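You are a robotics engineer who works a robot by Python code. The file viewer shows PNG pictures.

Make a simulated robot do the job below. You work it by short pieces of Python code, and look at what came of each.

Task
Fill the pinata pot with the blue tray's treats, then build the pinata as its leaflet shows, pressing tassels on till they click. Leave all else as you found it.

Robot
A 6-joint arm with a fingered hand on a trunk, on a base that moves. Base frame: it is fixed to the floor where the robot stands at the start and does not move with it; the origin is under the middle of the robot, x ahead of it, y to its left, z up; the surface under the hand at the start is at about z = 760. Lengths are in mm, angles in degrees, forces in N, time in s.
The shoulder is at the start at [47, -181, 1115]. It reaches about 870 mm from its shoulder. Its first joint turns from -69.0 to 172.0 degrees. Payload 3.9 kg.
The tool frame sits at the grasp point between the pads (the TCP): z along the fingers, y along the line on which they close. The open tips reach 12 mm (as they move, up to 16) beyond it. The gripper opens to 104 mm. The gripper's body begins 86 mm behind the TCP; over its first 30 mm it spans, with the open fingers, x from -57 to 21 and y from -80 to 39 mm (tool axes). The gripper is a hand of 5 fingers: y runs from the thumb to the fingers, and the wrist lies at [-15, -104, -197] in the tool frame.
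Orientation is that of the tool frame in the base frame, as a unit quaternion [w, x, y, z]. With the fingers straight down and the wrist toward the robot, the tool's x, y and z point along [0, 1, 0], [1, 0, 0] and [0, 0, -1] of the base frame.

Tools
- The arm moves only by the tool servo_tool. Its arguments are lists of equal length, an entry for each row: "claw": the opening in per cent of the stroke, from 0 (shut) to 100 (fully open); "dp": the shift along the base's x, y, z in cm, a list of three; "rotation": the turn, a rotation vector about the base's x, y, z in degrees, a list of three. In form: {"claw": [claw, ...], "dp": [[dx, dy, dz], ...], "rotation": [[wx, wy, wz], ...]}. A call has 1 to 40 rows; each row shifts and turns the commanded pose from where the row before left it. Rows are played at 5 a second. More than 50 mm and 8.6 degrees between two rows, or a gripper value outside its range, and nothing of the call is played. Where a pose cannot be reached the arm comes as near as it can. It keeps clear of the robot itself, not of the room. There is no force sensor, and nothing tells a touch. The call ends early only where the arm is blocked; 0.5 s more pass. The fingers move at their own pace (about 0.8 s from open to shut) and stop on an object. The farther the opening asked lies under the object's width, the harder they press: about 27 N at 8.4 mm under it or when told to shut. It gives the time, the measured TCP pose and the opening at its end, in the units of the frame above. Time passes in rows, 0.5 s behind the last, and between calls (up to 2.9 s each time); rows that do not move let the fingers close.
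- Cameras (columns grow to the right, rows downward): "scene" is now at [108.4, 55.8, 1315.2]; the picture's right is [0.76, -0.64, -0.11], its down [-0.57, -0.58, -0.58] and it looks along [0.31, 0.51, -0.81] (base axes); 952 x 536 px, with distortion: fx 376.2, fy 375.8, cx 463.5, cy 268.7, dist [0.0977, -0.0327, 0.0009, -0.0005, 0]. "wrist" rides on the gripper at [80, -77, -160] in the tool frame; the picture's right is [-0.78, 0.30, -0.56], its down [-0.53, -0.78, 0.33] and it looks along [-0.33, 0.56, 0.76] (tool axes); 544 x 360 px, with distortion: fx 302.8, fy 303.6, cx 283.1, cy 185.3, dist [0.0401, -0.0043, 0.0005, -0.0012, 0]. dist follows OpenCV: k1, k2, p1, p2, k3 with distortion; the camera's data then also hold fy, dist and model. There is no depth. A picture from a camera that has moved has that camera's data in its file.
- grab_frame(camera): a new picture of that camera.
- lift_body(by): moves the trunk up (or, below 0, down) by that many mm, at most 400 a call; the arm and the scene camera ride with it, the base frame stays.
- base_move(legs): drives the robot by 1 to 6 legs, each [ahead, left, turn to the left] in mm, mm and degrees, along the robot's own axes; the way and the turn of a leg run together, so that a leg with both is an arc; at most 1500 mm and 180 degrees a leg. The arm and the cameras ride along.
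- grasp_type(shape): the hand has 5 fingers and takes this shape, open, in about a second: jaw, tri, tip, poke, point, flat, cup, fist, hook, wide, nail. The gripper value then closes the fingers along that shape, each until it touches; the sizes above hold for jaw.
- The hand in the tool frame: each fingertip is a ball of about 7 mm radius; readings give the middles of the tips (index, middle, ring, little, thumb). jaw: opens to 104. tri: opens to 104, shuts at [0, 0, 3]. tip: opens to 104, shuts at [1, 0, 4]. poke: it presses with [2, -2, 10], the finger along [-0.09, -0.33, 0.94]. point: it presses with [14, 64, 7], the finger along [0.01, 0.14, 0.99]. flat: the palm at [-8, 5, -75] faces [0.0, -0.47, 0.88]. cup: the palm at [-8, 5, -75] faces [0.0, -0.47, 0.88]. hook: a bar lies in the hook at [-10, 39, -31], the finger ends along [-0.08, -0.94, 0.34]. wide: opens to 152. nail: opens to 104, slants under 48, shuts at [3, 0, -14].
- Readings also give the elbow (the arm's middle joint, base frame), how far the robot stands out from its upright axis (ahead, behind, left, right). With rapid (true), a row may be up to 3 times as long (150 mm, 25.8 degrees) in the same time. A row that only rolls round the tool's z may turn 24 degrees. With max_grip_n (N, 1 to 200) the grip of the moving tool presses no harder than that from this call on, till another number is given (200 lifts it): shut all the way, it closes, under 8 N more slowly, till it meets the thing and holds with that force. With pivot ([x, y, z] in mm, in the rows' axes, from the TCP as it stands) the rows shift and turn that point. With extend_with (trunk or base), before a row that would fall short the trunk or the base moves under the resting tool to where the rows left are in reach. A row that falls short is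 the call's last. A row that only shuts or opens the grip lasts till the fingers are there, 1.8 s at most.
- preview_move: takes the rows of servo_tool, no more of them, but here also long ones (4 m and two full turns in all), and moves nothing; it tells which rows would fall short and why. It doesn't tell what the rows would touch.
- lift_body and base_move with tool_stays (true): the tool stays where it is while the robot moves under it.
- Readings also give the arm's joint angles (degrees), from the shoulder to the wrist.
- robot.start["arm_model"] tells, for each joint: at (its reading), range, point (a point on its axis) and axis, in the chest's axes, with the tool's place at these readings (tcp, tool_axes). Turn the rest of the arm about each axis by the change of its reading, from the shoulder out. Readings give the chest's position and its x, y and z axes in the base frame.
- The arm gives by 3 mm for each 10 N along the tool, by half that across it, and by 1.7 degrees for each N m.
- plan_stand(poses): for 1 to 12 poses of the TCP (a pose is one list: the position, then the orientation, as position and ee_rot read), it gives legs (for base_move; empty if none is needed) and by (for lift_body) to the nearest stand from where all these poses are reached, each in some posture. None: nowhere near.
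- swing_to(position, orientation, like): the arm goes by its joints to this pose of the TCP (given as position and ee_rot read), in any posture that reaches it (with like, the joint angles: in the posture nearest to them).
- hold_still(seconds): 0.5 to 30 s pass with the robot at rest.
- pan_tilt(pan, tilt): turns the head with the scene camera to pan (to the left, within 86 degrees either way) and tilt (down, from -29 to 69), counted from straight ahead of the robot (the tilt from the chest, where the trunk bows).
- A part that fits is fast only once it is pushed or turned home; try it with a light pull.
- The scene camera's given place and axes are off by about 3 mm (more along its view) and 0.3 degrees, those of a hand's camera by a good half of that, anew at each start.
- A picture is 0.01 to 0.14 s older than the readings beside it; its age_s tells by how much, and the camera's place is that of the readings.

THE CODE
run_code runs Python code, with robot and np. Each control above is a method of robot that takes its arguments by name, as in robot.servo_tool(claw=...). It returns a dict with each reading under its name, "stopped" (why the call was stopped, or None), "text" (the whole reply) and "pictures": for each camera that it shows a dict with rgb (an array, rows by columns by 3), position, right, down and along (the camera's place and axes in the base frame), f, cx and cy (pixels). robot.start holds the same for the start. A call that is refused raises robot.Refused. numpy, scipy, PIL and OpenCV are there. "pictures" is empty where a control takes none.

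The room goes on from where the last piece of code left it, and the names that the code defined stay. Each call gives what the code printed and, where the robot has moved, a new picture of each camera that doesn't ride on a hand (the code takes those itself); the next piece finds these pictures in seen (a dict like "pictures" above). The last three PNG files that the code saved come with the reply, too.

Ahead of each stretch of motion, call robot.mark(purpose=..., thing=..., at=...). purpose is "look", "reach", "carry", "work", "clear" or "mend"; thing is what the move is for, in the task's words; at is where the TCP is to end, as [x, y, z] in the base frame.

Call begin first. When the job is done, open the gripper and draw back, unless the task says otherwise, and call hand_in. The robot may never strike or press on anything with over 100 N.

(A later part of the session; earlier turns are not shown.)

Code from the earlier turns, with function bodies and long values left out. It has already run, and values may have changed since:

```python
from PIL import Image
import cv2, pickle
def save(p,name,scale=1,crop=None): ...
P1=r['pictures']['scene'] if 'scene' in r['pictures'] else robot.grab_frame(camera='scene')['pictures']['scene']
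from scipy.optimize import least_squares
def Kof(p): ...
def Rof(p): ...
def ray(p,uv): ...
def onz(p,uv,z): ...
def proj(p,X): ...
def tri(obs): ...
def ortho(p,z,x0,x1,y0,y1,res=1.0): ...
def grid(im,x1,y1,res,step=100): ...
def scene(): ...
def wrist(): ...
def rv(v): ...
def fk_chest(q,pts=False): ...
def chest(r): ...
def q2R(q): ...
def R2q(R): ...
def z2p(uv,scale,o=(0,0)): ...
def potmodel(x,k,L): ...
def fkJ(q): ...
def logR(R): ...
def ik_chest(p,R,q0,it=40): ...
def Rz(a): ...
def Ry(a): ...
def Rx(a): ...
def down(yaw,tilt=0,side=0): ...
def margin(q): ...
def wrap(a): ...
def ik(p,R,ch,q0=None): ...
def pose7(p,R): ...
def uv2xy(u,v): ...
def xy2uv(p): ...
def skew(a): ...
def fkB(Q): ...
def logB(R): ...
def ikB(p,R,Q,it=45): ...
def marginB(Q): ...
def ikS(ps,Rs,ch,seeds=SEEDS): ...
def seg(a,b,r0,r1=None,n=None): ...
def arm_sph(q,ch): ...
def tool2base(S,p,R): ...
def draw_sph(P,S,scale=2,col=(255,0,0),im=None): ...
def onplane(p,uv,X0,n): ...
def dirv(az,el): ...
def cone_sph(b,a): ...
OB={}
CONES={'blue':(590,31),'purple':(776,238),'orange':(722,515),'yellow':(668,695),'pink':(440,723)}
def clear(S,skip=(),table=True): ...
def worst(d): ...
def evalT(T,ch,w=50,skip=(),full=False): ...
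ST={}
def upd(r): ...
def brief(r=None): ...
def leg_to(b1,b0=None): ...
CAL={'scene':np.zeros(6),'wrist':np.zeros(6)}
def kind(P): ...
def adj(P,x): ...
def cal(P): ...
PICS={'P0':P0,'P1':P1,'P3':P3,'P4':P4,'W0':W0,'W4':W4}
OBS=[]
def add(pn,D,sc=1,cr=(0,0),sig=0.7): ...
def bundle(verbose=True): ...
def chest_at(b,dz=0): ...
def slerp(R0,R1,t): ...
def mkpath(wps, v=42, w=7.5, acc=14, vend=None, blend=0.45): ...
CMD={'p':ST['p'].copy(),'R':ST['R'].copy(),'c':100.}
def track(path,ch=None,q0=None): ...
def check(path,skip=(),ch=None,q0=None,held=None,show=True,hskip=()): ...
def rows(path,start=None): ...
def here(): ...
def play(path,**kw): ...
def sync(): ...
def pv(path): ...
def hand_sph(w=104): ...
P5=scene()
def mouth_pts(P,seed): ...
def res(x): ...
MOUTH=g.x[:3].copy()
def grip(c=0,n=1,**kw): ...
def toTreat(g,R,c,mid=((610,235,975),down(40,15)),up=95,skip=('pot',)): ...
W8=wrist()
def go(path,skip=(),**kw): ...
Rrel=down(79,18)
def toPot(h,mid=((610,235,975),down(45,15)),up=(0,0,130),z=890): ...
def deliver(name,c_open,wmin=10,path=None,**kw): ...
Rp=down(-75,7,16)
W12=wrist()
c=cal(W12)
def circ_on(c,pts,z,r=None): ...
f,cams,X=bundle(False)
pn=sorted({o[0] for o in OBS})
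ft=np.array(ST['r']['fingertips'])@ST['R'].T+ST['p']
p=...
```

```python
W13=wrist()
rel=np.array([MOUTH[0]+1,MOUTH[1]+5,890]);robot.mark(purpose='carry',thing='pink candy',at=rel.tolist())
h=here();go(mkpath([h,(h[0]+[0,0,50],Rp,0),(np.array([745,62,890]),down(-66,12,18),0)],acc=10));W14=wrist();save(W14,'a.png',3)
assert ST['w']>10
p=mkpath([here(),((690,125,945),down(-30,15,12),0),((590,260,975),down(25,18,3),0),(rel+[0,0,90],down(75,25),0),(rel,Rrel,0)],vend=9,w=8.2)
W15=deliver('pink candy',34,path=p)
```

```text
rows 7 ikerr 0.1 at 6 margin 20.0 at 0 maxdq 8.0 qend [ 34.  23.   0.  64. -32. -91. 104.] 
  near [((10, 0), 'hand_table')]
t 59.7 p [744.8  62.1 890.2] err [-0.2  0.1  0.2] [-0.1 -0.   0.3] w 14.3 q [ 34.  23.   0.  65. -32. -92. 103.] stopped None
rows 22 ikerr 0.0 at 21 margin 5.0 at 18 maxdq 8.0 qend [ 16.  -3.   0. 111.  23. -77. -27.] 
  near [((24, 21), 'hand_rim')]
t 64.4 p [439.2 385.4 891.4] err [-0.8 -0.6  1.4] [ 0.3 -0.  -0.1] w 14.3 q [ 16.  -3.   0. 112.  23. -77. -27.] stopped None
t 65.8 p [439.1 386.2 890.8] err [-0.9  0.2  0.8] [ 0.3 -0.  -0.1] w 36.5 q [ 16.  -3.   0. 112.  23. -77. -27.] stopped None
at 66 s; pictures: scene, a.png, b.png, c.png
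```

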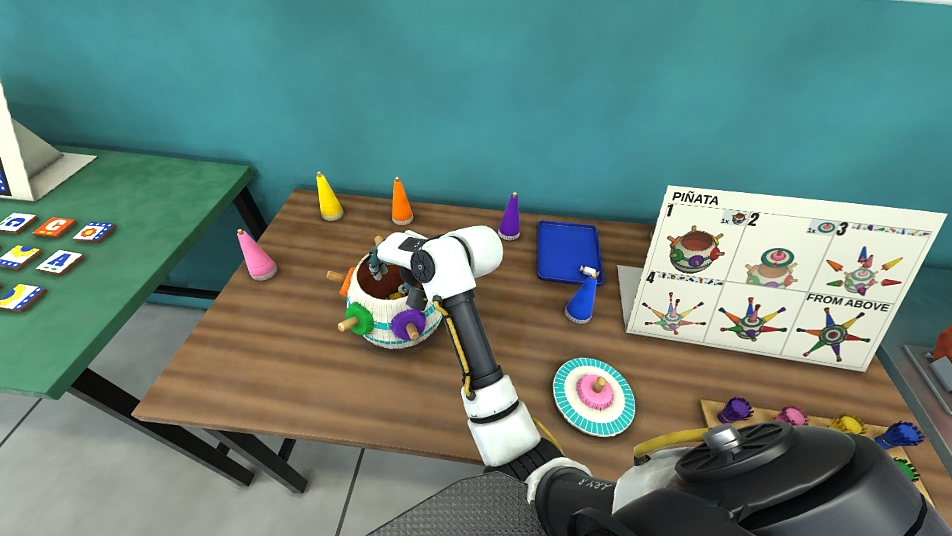

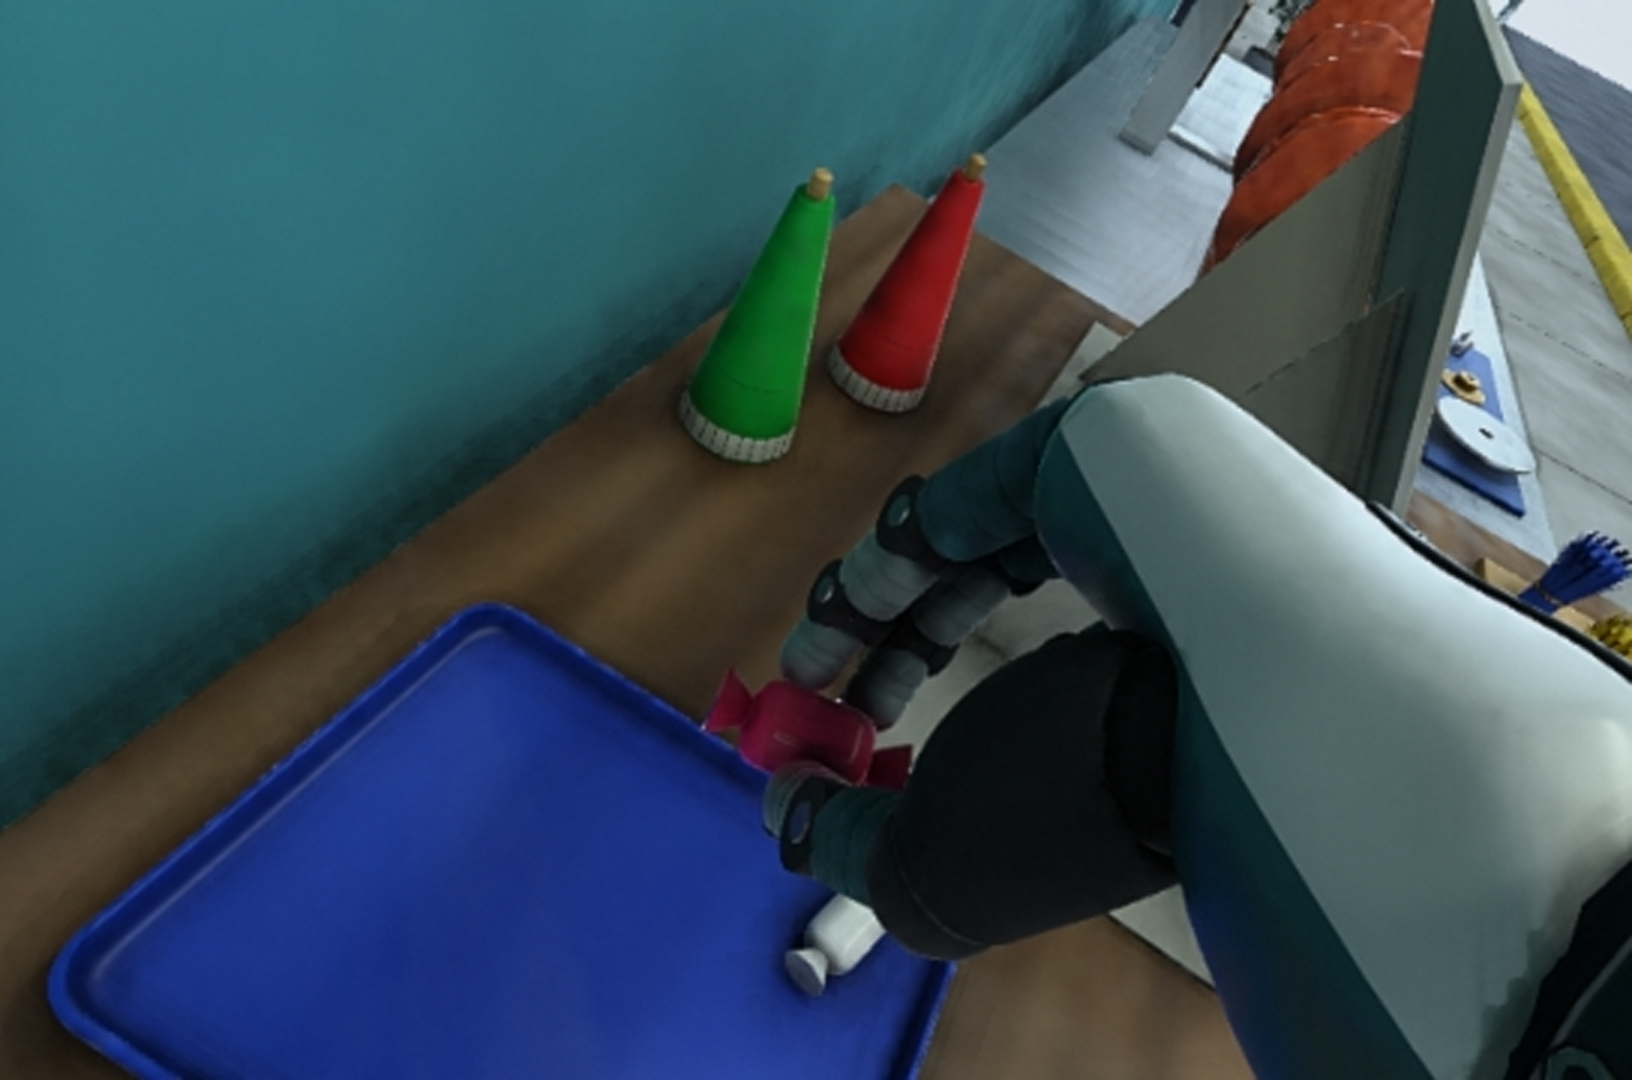

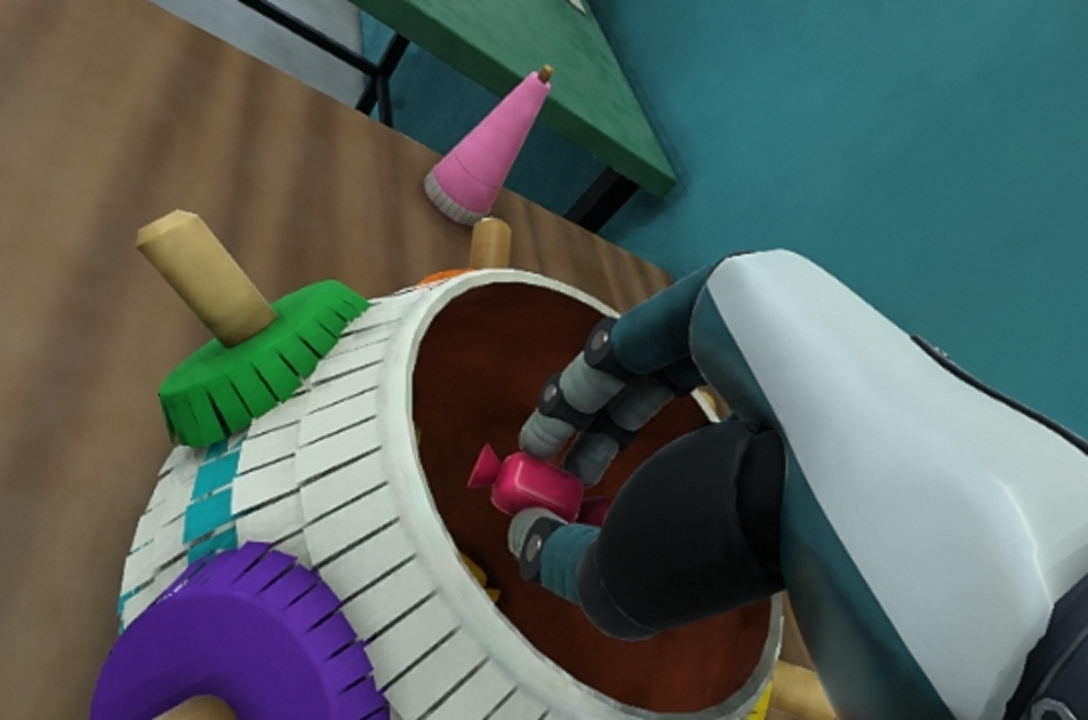

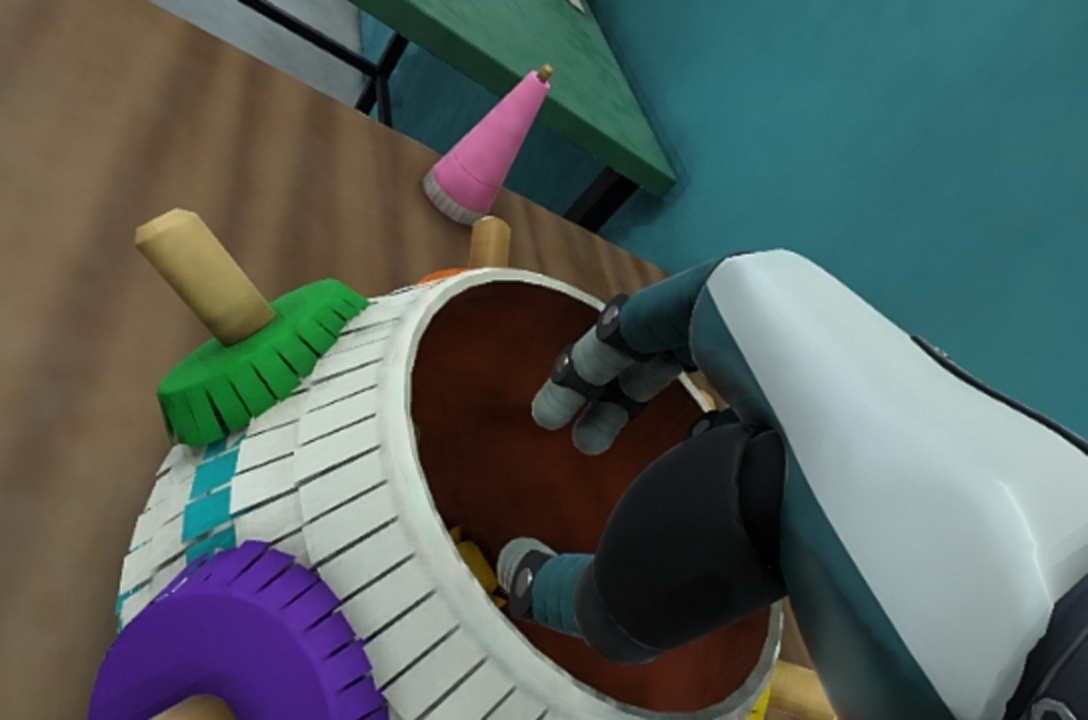

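```python
print(onz(cal(W14),z2p([(805,972),(846,935)],3),771),onz(cal(P1),z2p([(754,472),(772,472)],2),771))
gw=np.array([711,28.5,776.5])
for y,t,sd in [(-5,0,0),(-5,-5,0),(-5,0,-12),(-8,-5,-15),(-5,0,-20)]:
    R=down(y,t,sd);Q,m=ikS([gw,gw+[0,15,130]],[R,R],ST['ch']);print(y,t,sd,Q[0].round(),m.round(),worst(clear(tool2base(hand_sph(34),gw,R),table=False)),worst(clear(arm_sph(Q[0],ST['ch']))))
```

```text
[[713.1  48.8 771. ]
 [710.6  31.1 771. ]] [[711.5  28.6 771. ]
 [708.4  10.7 771. ]]
-5 0 0 [ 11.  37.   0.  77.   9. -64.  52.] [46. 32.] ('cone_blue', 28) ('cone_blue', 23)
-5 -5 0 [ 15.  38.   0.  74.  14. -67.  48.] [47. 29.] ('leaflet', 29) ('cone_blue', 32)
-5 0 -12 [ 18.  31.   0.  71.  -4. -70.  45.] [40. 24.] ('cone_blue', 32) ('cone_blue', 33)
-8 -5 -15 [ 24.  30.   0.  64.  -5. -75.  42.] [39. 20.] ('cone_blue', 47) ('cone_blue', 50)
-5 0 -20 [ 23.  28.   0.  65. -13. -73.  41.] [37. 23.] ('cone_blue', 38) ('cone_blue', 41)
at 66 s; pictures: none, as the robot has not moved
```

```python
Rw=down(-5,-4,-13);gw=np.array([712,29,776.7])
h=here();p1=mkpath([h,(h[0]+[0,0,85],down(75,25),h[2]),((610,245,975),down(35,15,-5),32),(gw+[5,25,140],down(0,3,-13),32),(gw+[0,0,50],Rw,32),(gw,Rw,32)],vend=6,w=8.2)
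robot.mark(purpose='reach',thing='white candy',at=gw.tolist())
go(p1,('pot',));W16=wrist();save(W16,'a.png',3);print(np.array(ST['r']['fingertips'])@ST['R'].T+ST['p'])
```

```text
rows 20 ikerr 0.1 at 0 margin 6.0 at 1 maxdq 7.0 qend [ 22.  31.   0.  68.  -2. -73.  41.] 
  near [((2, 19), 'hand_table'), ((20, 0), 'hand_rim'), ((43, 19), 'hand_cone_blue'), ((44, 19), 'arm_cone_blue')]
t 70.1 p [712.5  27.5 779.2] err [ 0.5 -1.5  2.5] [ 0.3 -0.1  0.5] w 35.1 q [ 21.  32.   0.  70.  -1. -74.  41.] stopped None
[[735.4  32.7 771.8]
 [735.7  16.7 775.4]
 [708.9  15.7 839.1]
 [707.3   6.5 847.7]
 [687.2  28.6 778.2]]
at 70 s; pictures: scene, a.png
```

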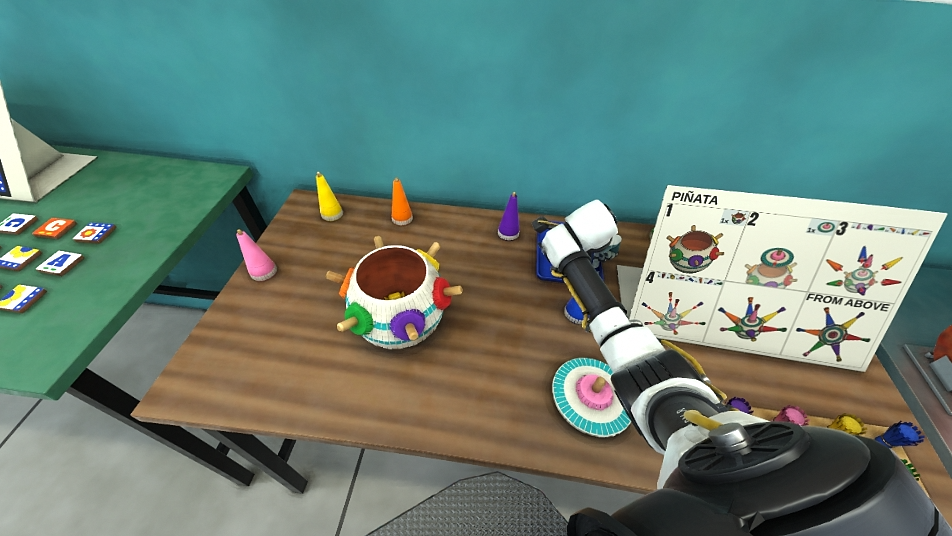

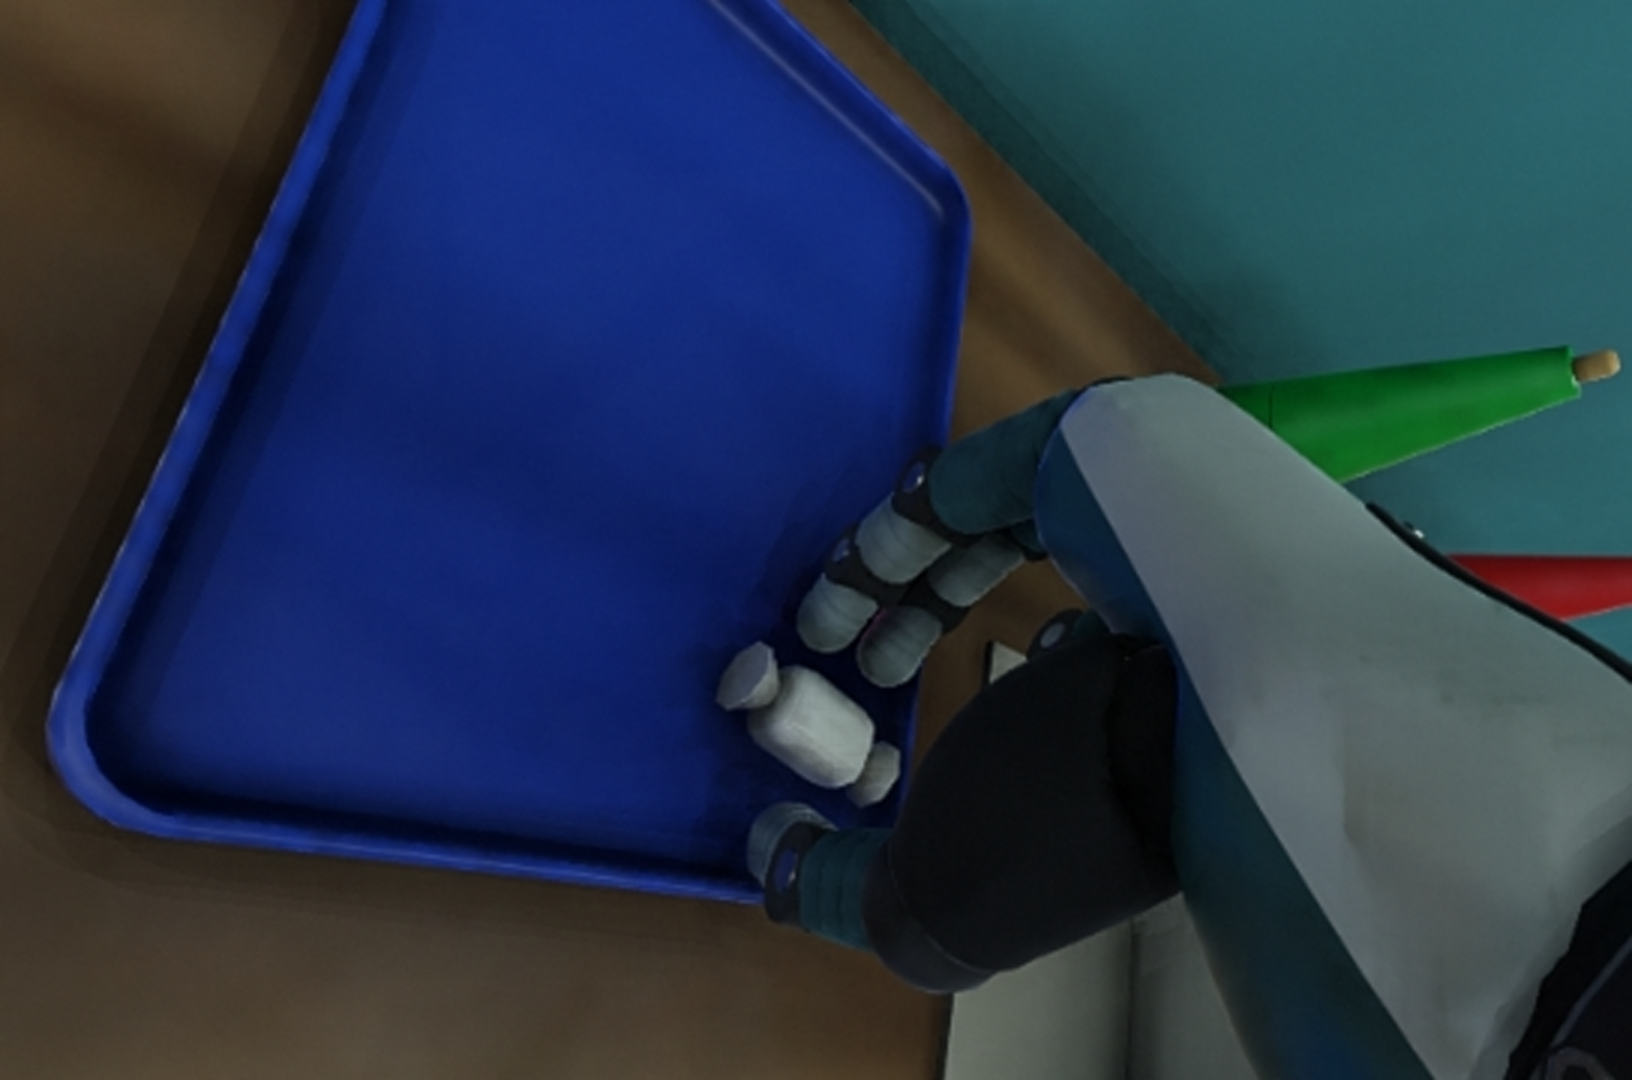

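```python
g=CMD['p']+[0,1,-1]
play([(g,Rw,28),(g,Rw,0),(g,Rw,0)],max_grip_n=10);save(wrist(),'a.png',2)
h=here();p=mkpath([h,(h[0]+[0,0,50],Rw,0),(h[0]+[5,25,140],down(0,3,-13),0),((610,245,975),down(35,15,-5),0),(rel+[0,0,90],down(75,25),0),(rel,Rrel,0)],vend=9,w=8.2)
W17=deliver('white candy',34,path=p)
```

```text
t 71.6 p [714.3  30.  779.4] err [2.3 0.  3.7] [ 0.4 -0.4  0.5] w 19.7 q [ 21.  32.   0.  69.  -2. -73.  41.] stopped None
rows 19 ikerr 0.1 at 0 margin 6.0 at 15 maxdq 7.0 qend [ 16.  -3.   0. 111.  24. -77. -27.] 
  near [((11, 0), 'hand_table'), ((24, 18), 'hand_rim')]
t 75.8 p [440.3 386.4 891.5] err [0.3 0.4 1.5] [-0.2 -0.   0.4] w 17.2 q [ 17.  -3.   0. 112.  23. -78. -27.] stopped None
t 77.4 p [440.2 386.4 891.9] err [0.2 0.4 1.9] [-0.2 -0.   0.3] w 36.3 q [ 17.  -4.   0. 112.  23. -78. -27.] stopped None
at 77 s; pictures: scene, a.png, b.png, c.png
```

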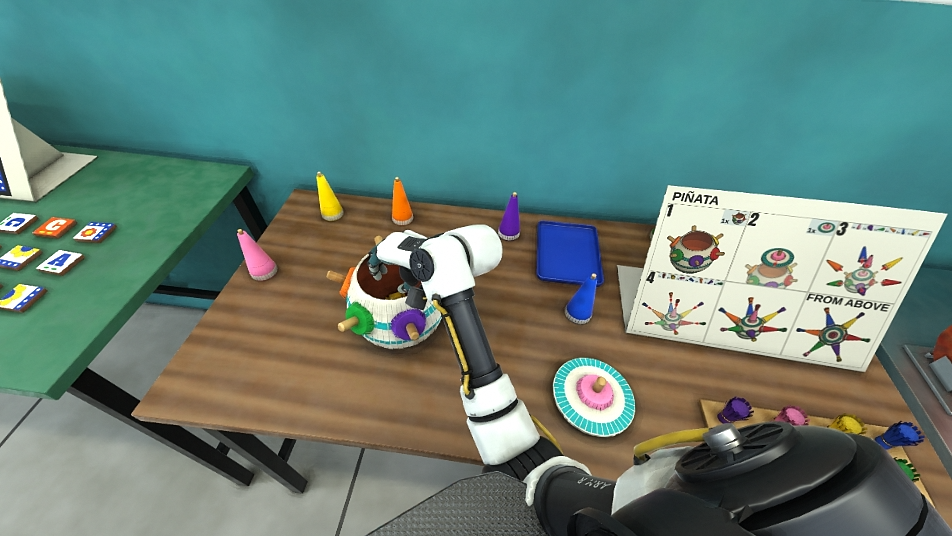

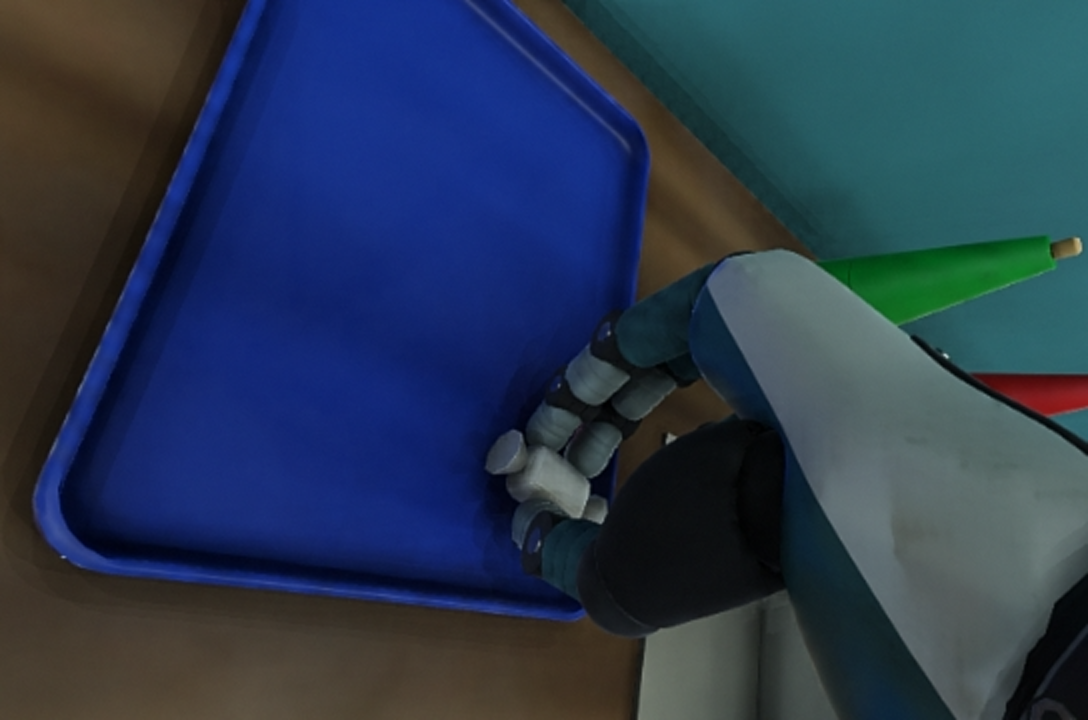

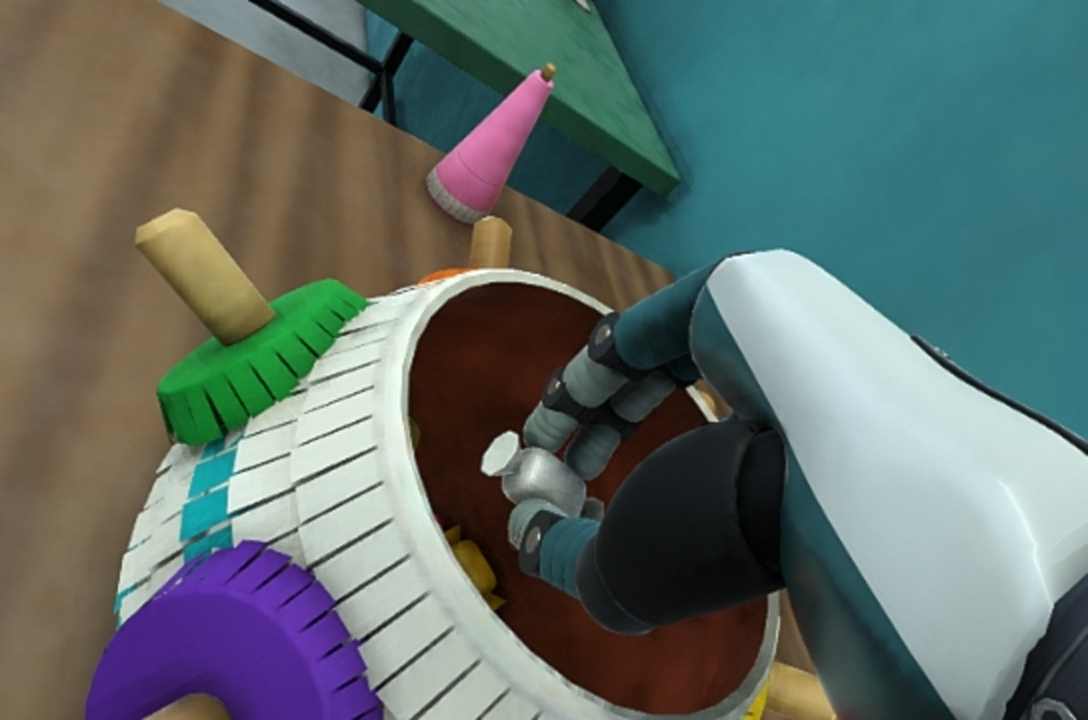

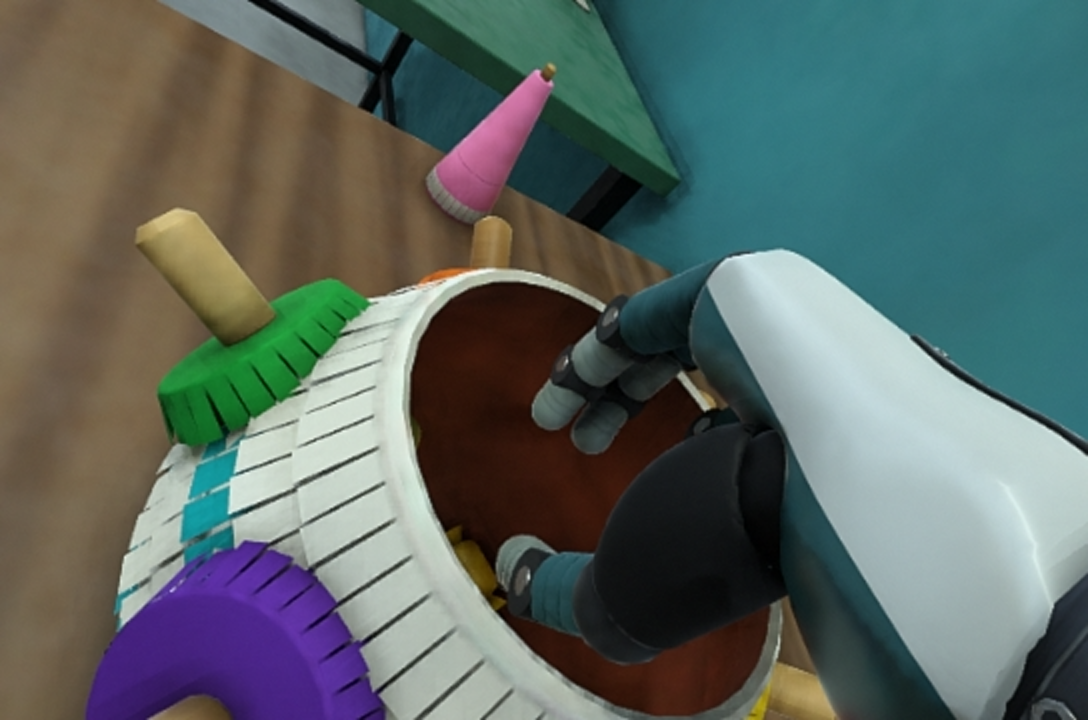

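```python
from scipy.ndimage import map_coordinates, gaussian_filter1d
from scipy.spatial import ConvexHull
def unit(a): a=np.asarray(a,float);return a/np.linalg.norm(a)
def perp(a):
    e1=unit(np.cross(a,[0,0,1.]) if abs(a[2])<0.9 else np.cross(a,[1.,0,0]));return e1,np.cross(a,e1)
def sdfmin(o,D,b,a,prof):
    # least signed distance of the rays (o,D) to a convex solid of revolution; also the depth and height there
    pr=np.array([(prof[0][0],0)]+list(prof)+[(prof[-1][0],0)],float);e=np.diff(pr,axis=0);n=np.c_[-e[:,1],e[:,0]];n/=np.linalg.norm(n,axis=1)[:,None];c=(n*pr[:-1]).sum(1)
    mid=b+a*(prof[0][0]+prof[-1][0])/2;Rr=np.hypot((prof[-1][0]-prof[0][0])/2,pr[:,1].max())+8
    t0=D@(mid-o);lo=t0-Rr;hi=t0+Rr;ob=o-b;h0=ob@a;hd=D@a;A=ob@ob;B=D@ob
    def F(t):
        h=h0+hd*t;rho=np.sqrt(np.maximum(A+2*B*t+t*t-h*h,1e-9));return (np.outer(h,n[:,0])+np.outer(rho,n[:,1])-c).max(1)
    for k in range(22):
        m=(lo+hi)/2;s_=F(m+1e-4)>F(m-1e-4);hi=np.where(s_,m,hi);lo=np.where(s_,lo,m)
    t=(lo+hi)/2;return F(t),t,h0+hd*t
def outline(c,b,a,prof,step=1.5):
    e1,e2=perp(a);th=np.linspace(0,2*np.pi,72,endpoint=False);ring=np.outer(np.cos(th),e1)+np.outer(np.sin(th),e2)
    Xs=np.vstack([b+a*h+ring*r_ for h,r_ in prof]);R=Rof(c);Xc=(Xs-c['position'])@R.T
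    if Xc[:,2].min()<15: return np.zeros((0,2)),np.zeros((0,2))
    n=Xc[:,:2]/Xc[:,2:];H=n[ConvexHull(n).vertices];H=np.vstack([H,H[:1]]);S=np.r_[0,np.cumsum(np.linalg.norm(np.diff(H,axis=0),axis=1))]*c['f']
    ss=np.arange(0,S[-1],step);N=np.c_[np.interp(ss,S,H[:,0]),np.interp(ss,S,H[:,1])]
    ok=(N**2).sum(1)<2.2
    uv=proj(c,np.c_[N,np.ones(len(N))]@R*100+c['position']);T=np.roll(uv,-1,0)-np.roll(uv,1,0);T/=np.linalg.norm(T,axis=1)[:,None]+1e-9
    return uv[ok],np.c_[T[:,1],-T[:,0]][ok]
def hsv(cols): 
    o=cv2.cvtColor(np.clip(cols,0,255).astype('f4').reshape(1,-1,3)/255,cv2.COLOR_RGB2HSV)[0];return o[:,0],o[:,1],o[:,2]
HUE={'red':(357,14,.6),'orange':(25,12,.75),'yellow':(54,10,.6),'green':(130,25,.6),'blue':(224,14,.6),'purple':(270,20,.5),'pink':(325,20,.25)}
def iscol(name):
    def f_(cols):
        h,s_,v=hsv(cols)
        if name=='wood': return (np.abs(h-40)<14)&(s_>.25)&(s_<.75)&(v>.25)
        if name=='white': return (s_<.3)&(v>.2)
        if name=='any': return v>=0
        if name=='clay': return (np.abs(wrap(h-12))<14)&(s_>.55)
        h0,dh,s0=HUE[name];return (np.abs(wrap(h-h0))<dh)&(s_>s0)&(v>.1)
    return f_
def edges(c,b,a,prof,col,R=3.0,hr=None,gmin=9,mask=None,step=1.5,outcol=None,same=False):
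    uv,nn=outline(c,b,a,prof,step);Hh,Ww=c['rgb'].shape[:2]
    ok=(uv[:,0]>R+2)&(uv[:,0]<Ww-R-3)&(uv[:,1]>R+2)&(uv[:,1]<Hh-R-3);uv,nn=uv[ok],nn[ok]
    if len(uv) and hr is not None:
        h=sdfmin(c['position'],ray(c,uv),b,a,prof)[2];ok=(h>hr[0])&(h<hr[1]);uv,nn=uv[ok],nn[ok]
    if len(uv) and mask is not None:
        ok=~mask[np.round(uv[:,1]).astype(int),np.round(uv[:,0]).astype(int)];uv,nn=uv[ok],nn[ok]
    if not len(uv): return np.zeros((0,2))
    ts=np.arange(-R-2.5,R+2.51,.25);G=uv[:,None]+nn[:,None]*ts[None,:,None];im=c['rgb'].astype('f4')
    Pf=np.stack([map_coordinates(im[...,k],[G[...,1],G[...,0]],order=1,mode='nearest') for k in range(3)],2)
    g=np.linalg.norm(gaussian_filter1d(Pf,2.5,axis=1,order=1),axis=2)*4
    inn=iscol(col)(Pf.reshape(-1,3)).reshape(g.shape);oc=inn if outcol is None else iscol(outcol)(Pf.reshape(-1,3)).reshape(g.shape);out=[]
    for i in range(len(uv)):
        best=None
        for j in range(10,len(ts)-10):
            if g[i,j]>=g[i,j-1] and g[i,j]>g[i,j+1] and g[i,j]>gmin and inn[i,j-8]:
                if outcol is not None and not oc[i,j+8]: continue
                if outcol is None and col not in('wood','any') and not same and inn[i,j+8]: continue
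                sc=g[i,j]*np.exp(-(ts[j]/R)**2)
                if best is None or sc>best[0]: best=(sc,ts[j]+.25*.5*(g[i,j-1]-g[i,j+1])/(g[i,j-1]-2*g[i,j]+g[i,j+1]))
        if best: out.append(uv[i]+nn[i]*best[1])
    return np.array(out).reshape(-1,2)
def eres(c,pts,b,a,prof):
    if not len(pts): return np.zeros(0)
    d,t,h=sdfmin(c['position'],ray(c,pts),b,a,prof);return d/t*c['f']
def overlay(c,items,scale=6,pad=15,crop=None,pts=None):
    O=[outline(c,b,a,prof,0.5)[0] for b,a,prof in items];A=np.vstack(O);Hh,Ww=c['rgb'].shape[:2]
    if crop is None: crop=(max(0,int(A[:,0].min()-pad)),max(0,int(A[:,1].min()-pad)),min(Ww,int(A[:,0].max()+pad)),min(Hh,int(A[:,1].max()+pad)))
    if scale is None: scale=max(1,min(10,int(min(1400/(crop[2]-crop[0]),1000/(crop[3]-crop[1])))))
    im=cv2.resize(c['rgb'][crop[1]:crop[3],crop[0]:crop[2]],None,fx=scale,fy=scale,interpolation=cv2.INTER_CUBIC)
    for u in (A-crop[:2]+.5)*scale-.5: cv2.circle(im,(int(round(u[0])),int(round(u[1]))),1 if scale>5 else 0,(0,255,255),-1)
    if pts is not None:
        for u in (pts-crop[:2]+.5)*scale-.5: cv2.circle(im,(int(round(u[0])),int(round(u[1]))),2,(255,0,255),-1)
    return im
def tile(ims,name,W=1700):
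    rows_=[];cur=[];w=0
    for im in ims:
        if w+im.shape[1]>W and cur: rows_.append(cur);cur=[];w=0
        cur.append(im);w+=im.shape[1]+4
    rows_.append(cur);Ht=sum(max(i.shape[0] for i in r_)+4 for r_ in rows_);Wt=max(sum(i.shape[1]+4 for i in r_) for r_ in rows_);o=np.zeros((Ht,Wt,3),'u1');y=0
    for r_ in rows_:
        x=0
        for i in r_: o[y:y+i.shape[0],x:x+i.shape[1]]=i;x+=i.shape[1]+4
        y+=max(i.shape[0] for i in r_)+4
    Image.fromarray(o).save(name)
for n in ('W9','W11','W13','W14','W15','W16','W17'): PICS[n]=globals()[n]
PICS['P5']=P5;PICS['P6']=seen['scene']
add('W14',{'c_green':(822,173),'c_red':(977,158)},3);add('W16',{'c_green':(1616,361)},3)
OBS.append(('W12','c_red',proj(cal(W12),[883,-219,890]),15))
f,cams,X=bundle(False);print(f.x[:19].round(2).tolist());print({n:X[n] for n in X if n.startswith('c_')})
CAL['scene']=f.x[7:13].copy();CAL['wrist']=f.x[13:19].copy();PM=f.x[:7].copy()
for n in CONES: CONES[n]=X['c_'+n][:2].copy()
UP=np.array([0,0,1.])
body=[(0,27),(118,8.5)];pin=[(118,4),(127.5,4),(128.7,2.8)];band=[(0.5,28.5),(11,26)]
def coneitems(b,a): return [(b,a,body),(b,a,pin),(b,a,band)]
tile([overlay(cams[p],coneitems(np.array([*CONES[n],761]),UP),5) for p,n in [('W5','purple'),('W14','green'),('W14','red'),('W16','green'),('W7','pink'),('P0','blue')]],'a.png')
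def pegpose(pm,k): return np.array(pm[:3]),dirv(pm[3]+60*k,pm[4])
peg=[(108.5,7.3),(136.5,7.3),(139,5)];ros=[(96,33),(108.5,26.5)]
tile([overlay(cams[p],[(*pegpose(PM,k),pr) for k in range(6) for pr in (peg,ros)],sc,crop=cr) for p,sc,cr in [('W4',4,(0,30,200,270)),('W7',4,(10,90,260,360))]],'b.png',2000)
```

```text
[436.86, 380.46, 832.49, 222.99, 24.55, 138.82, 108.44, -2.4, -1.64, -7.54, -0.06, 0.07, -0.0, -0.65, 1.67, 2.59, -0.19, 0.1, 0.11]
{'c_blue': array([590.5,  33. , 891. ]), 'c_green': array([ 901.9, -124.7,  891.1]), 'c_orange': array([725. , 522.7, 891. ]), 'c_pink': array([443.2, 732.4, 891. ]), 'c_purple': array([776.7, 241.3, 891. ]), 'c_red': array([ 887.9, -224. ,  891. ]), 'c_yellow': array([671.2, 703. , 891. ])}
at 77 s; pictures: a.png, b.png
```

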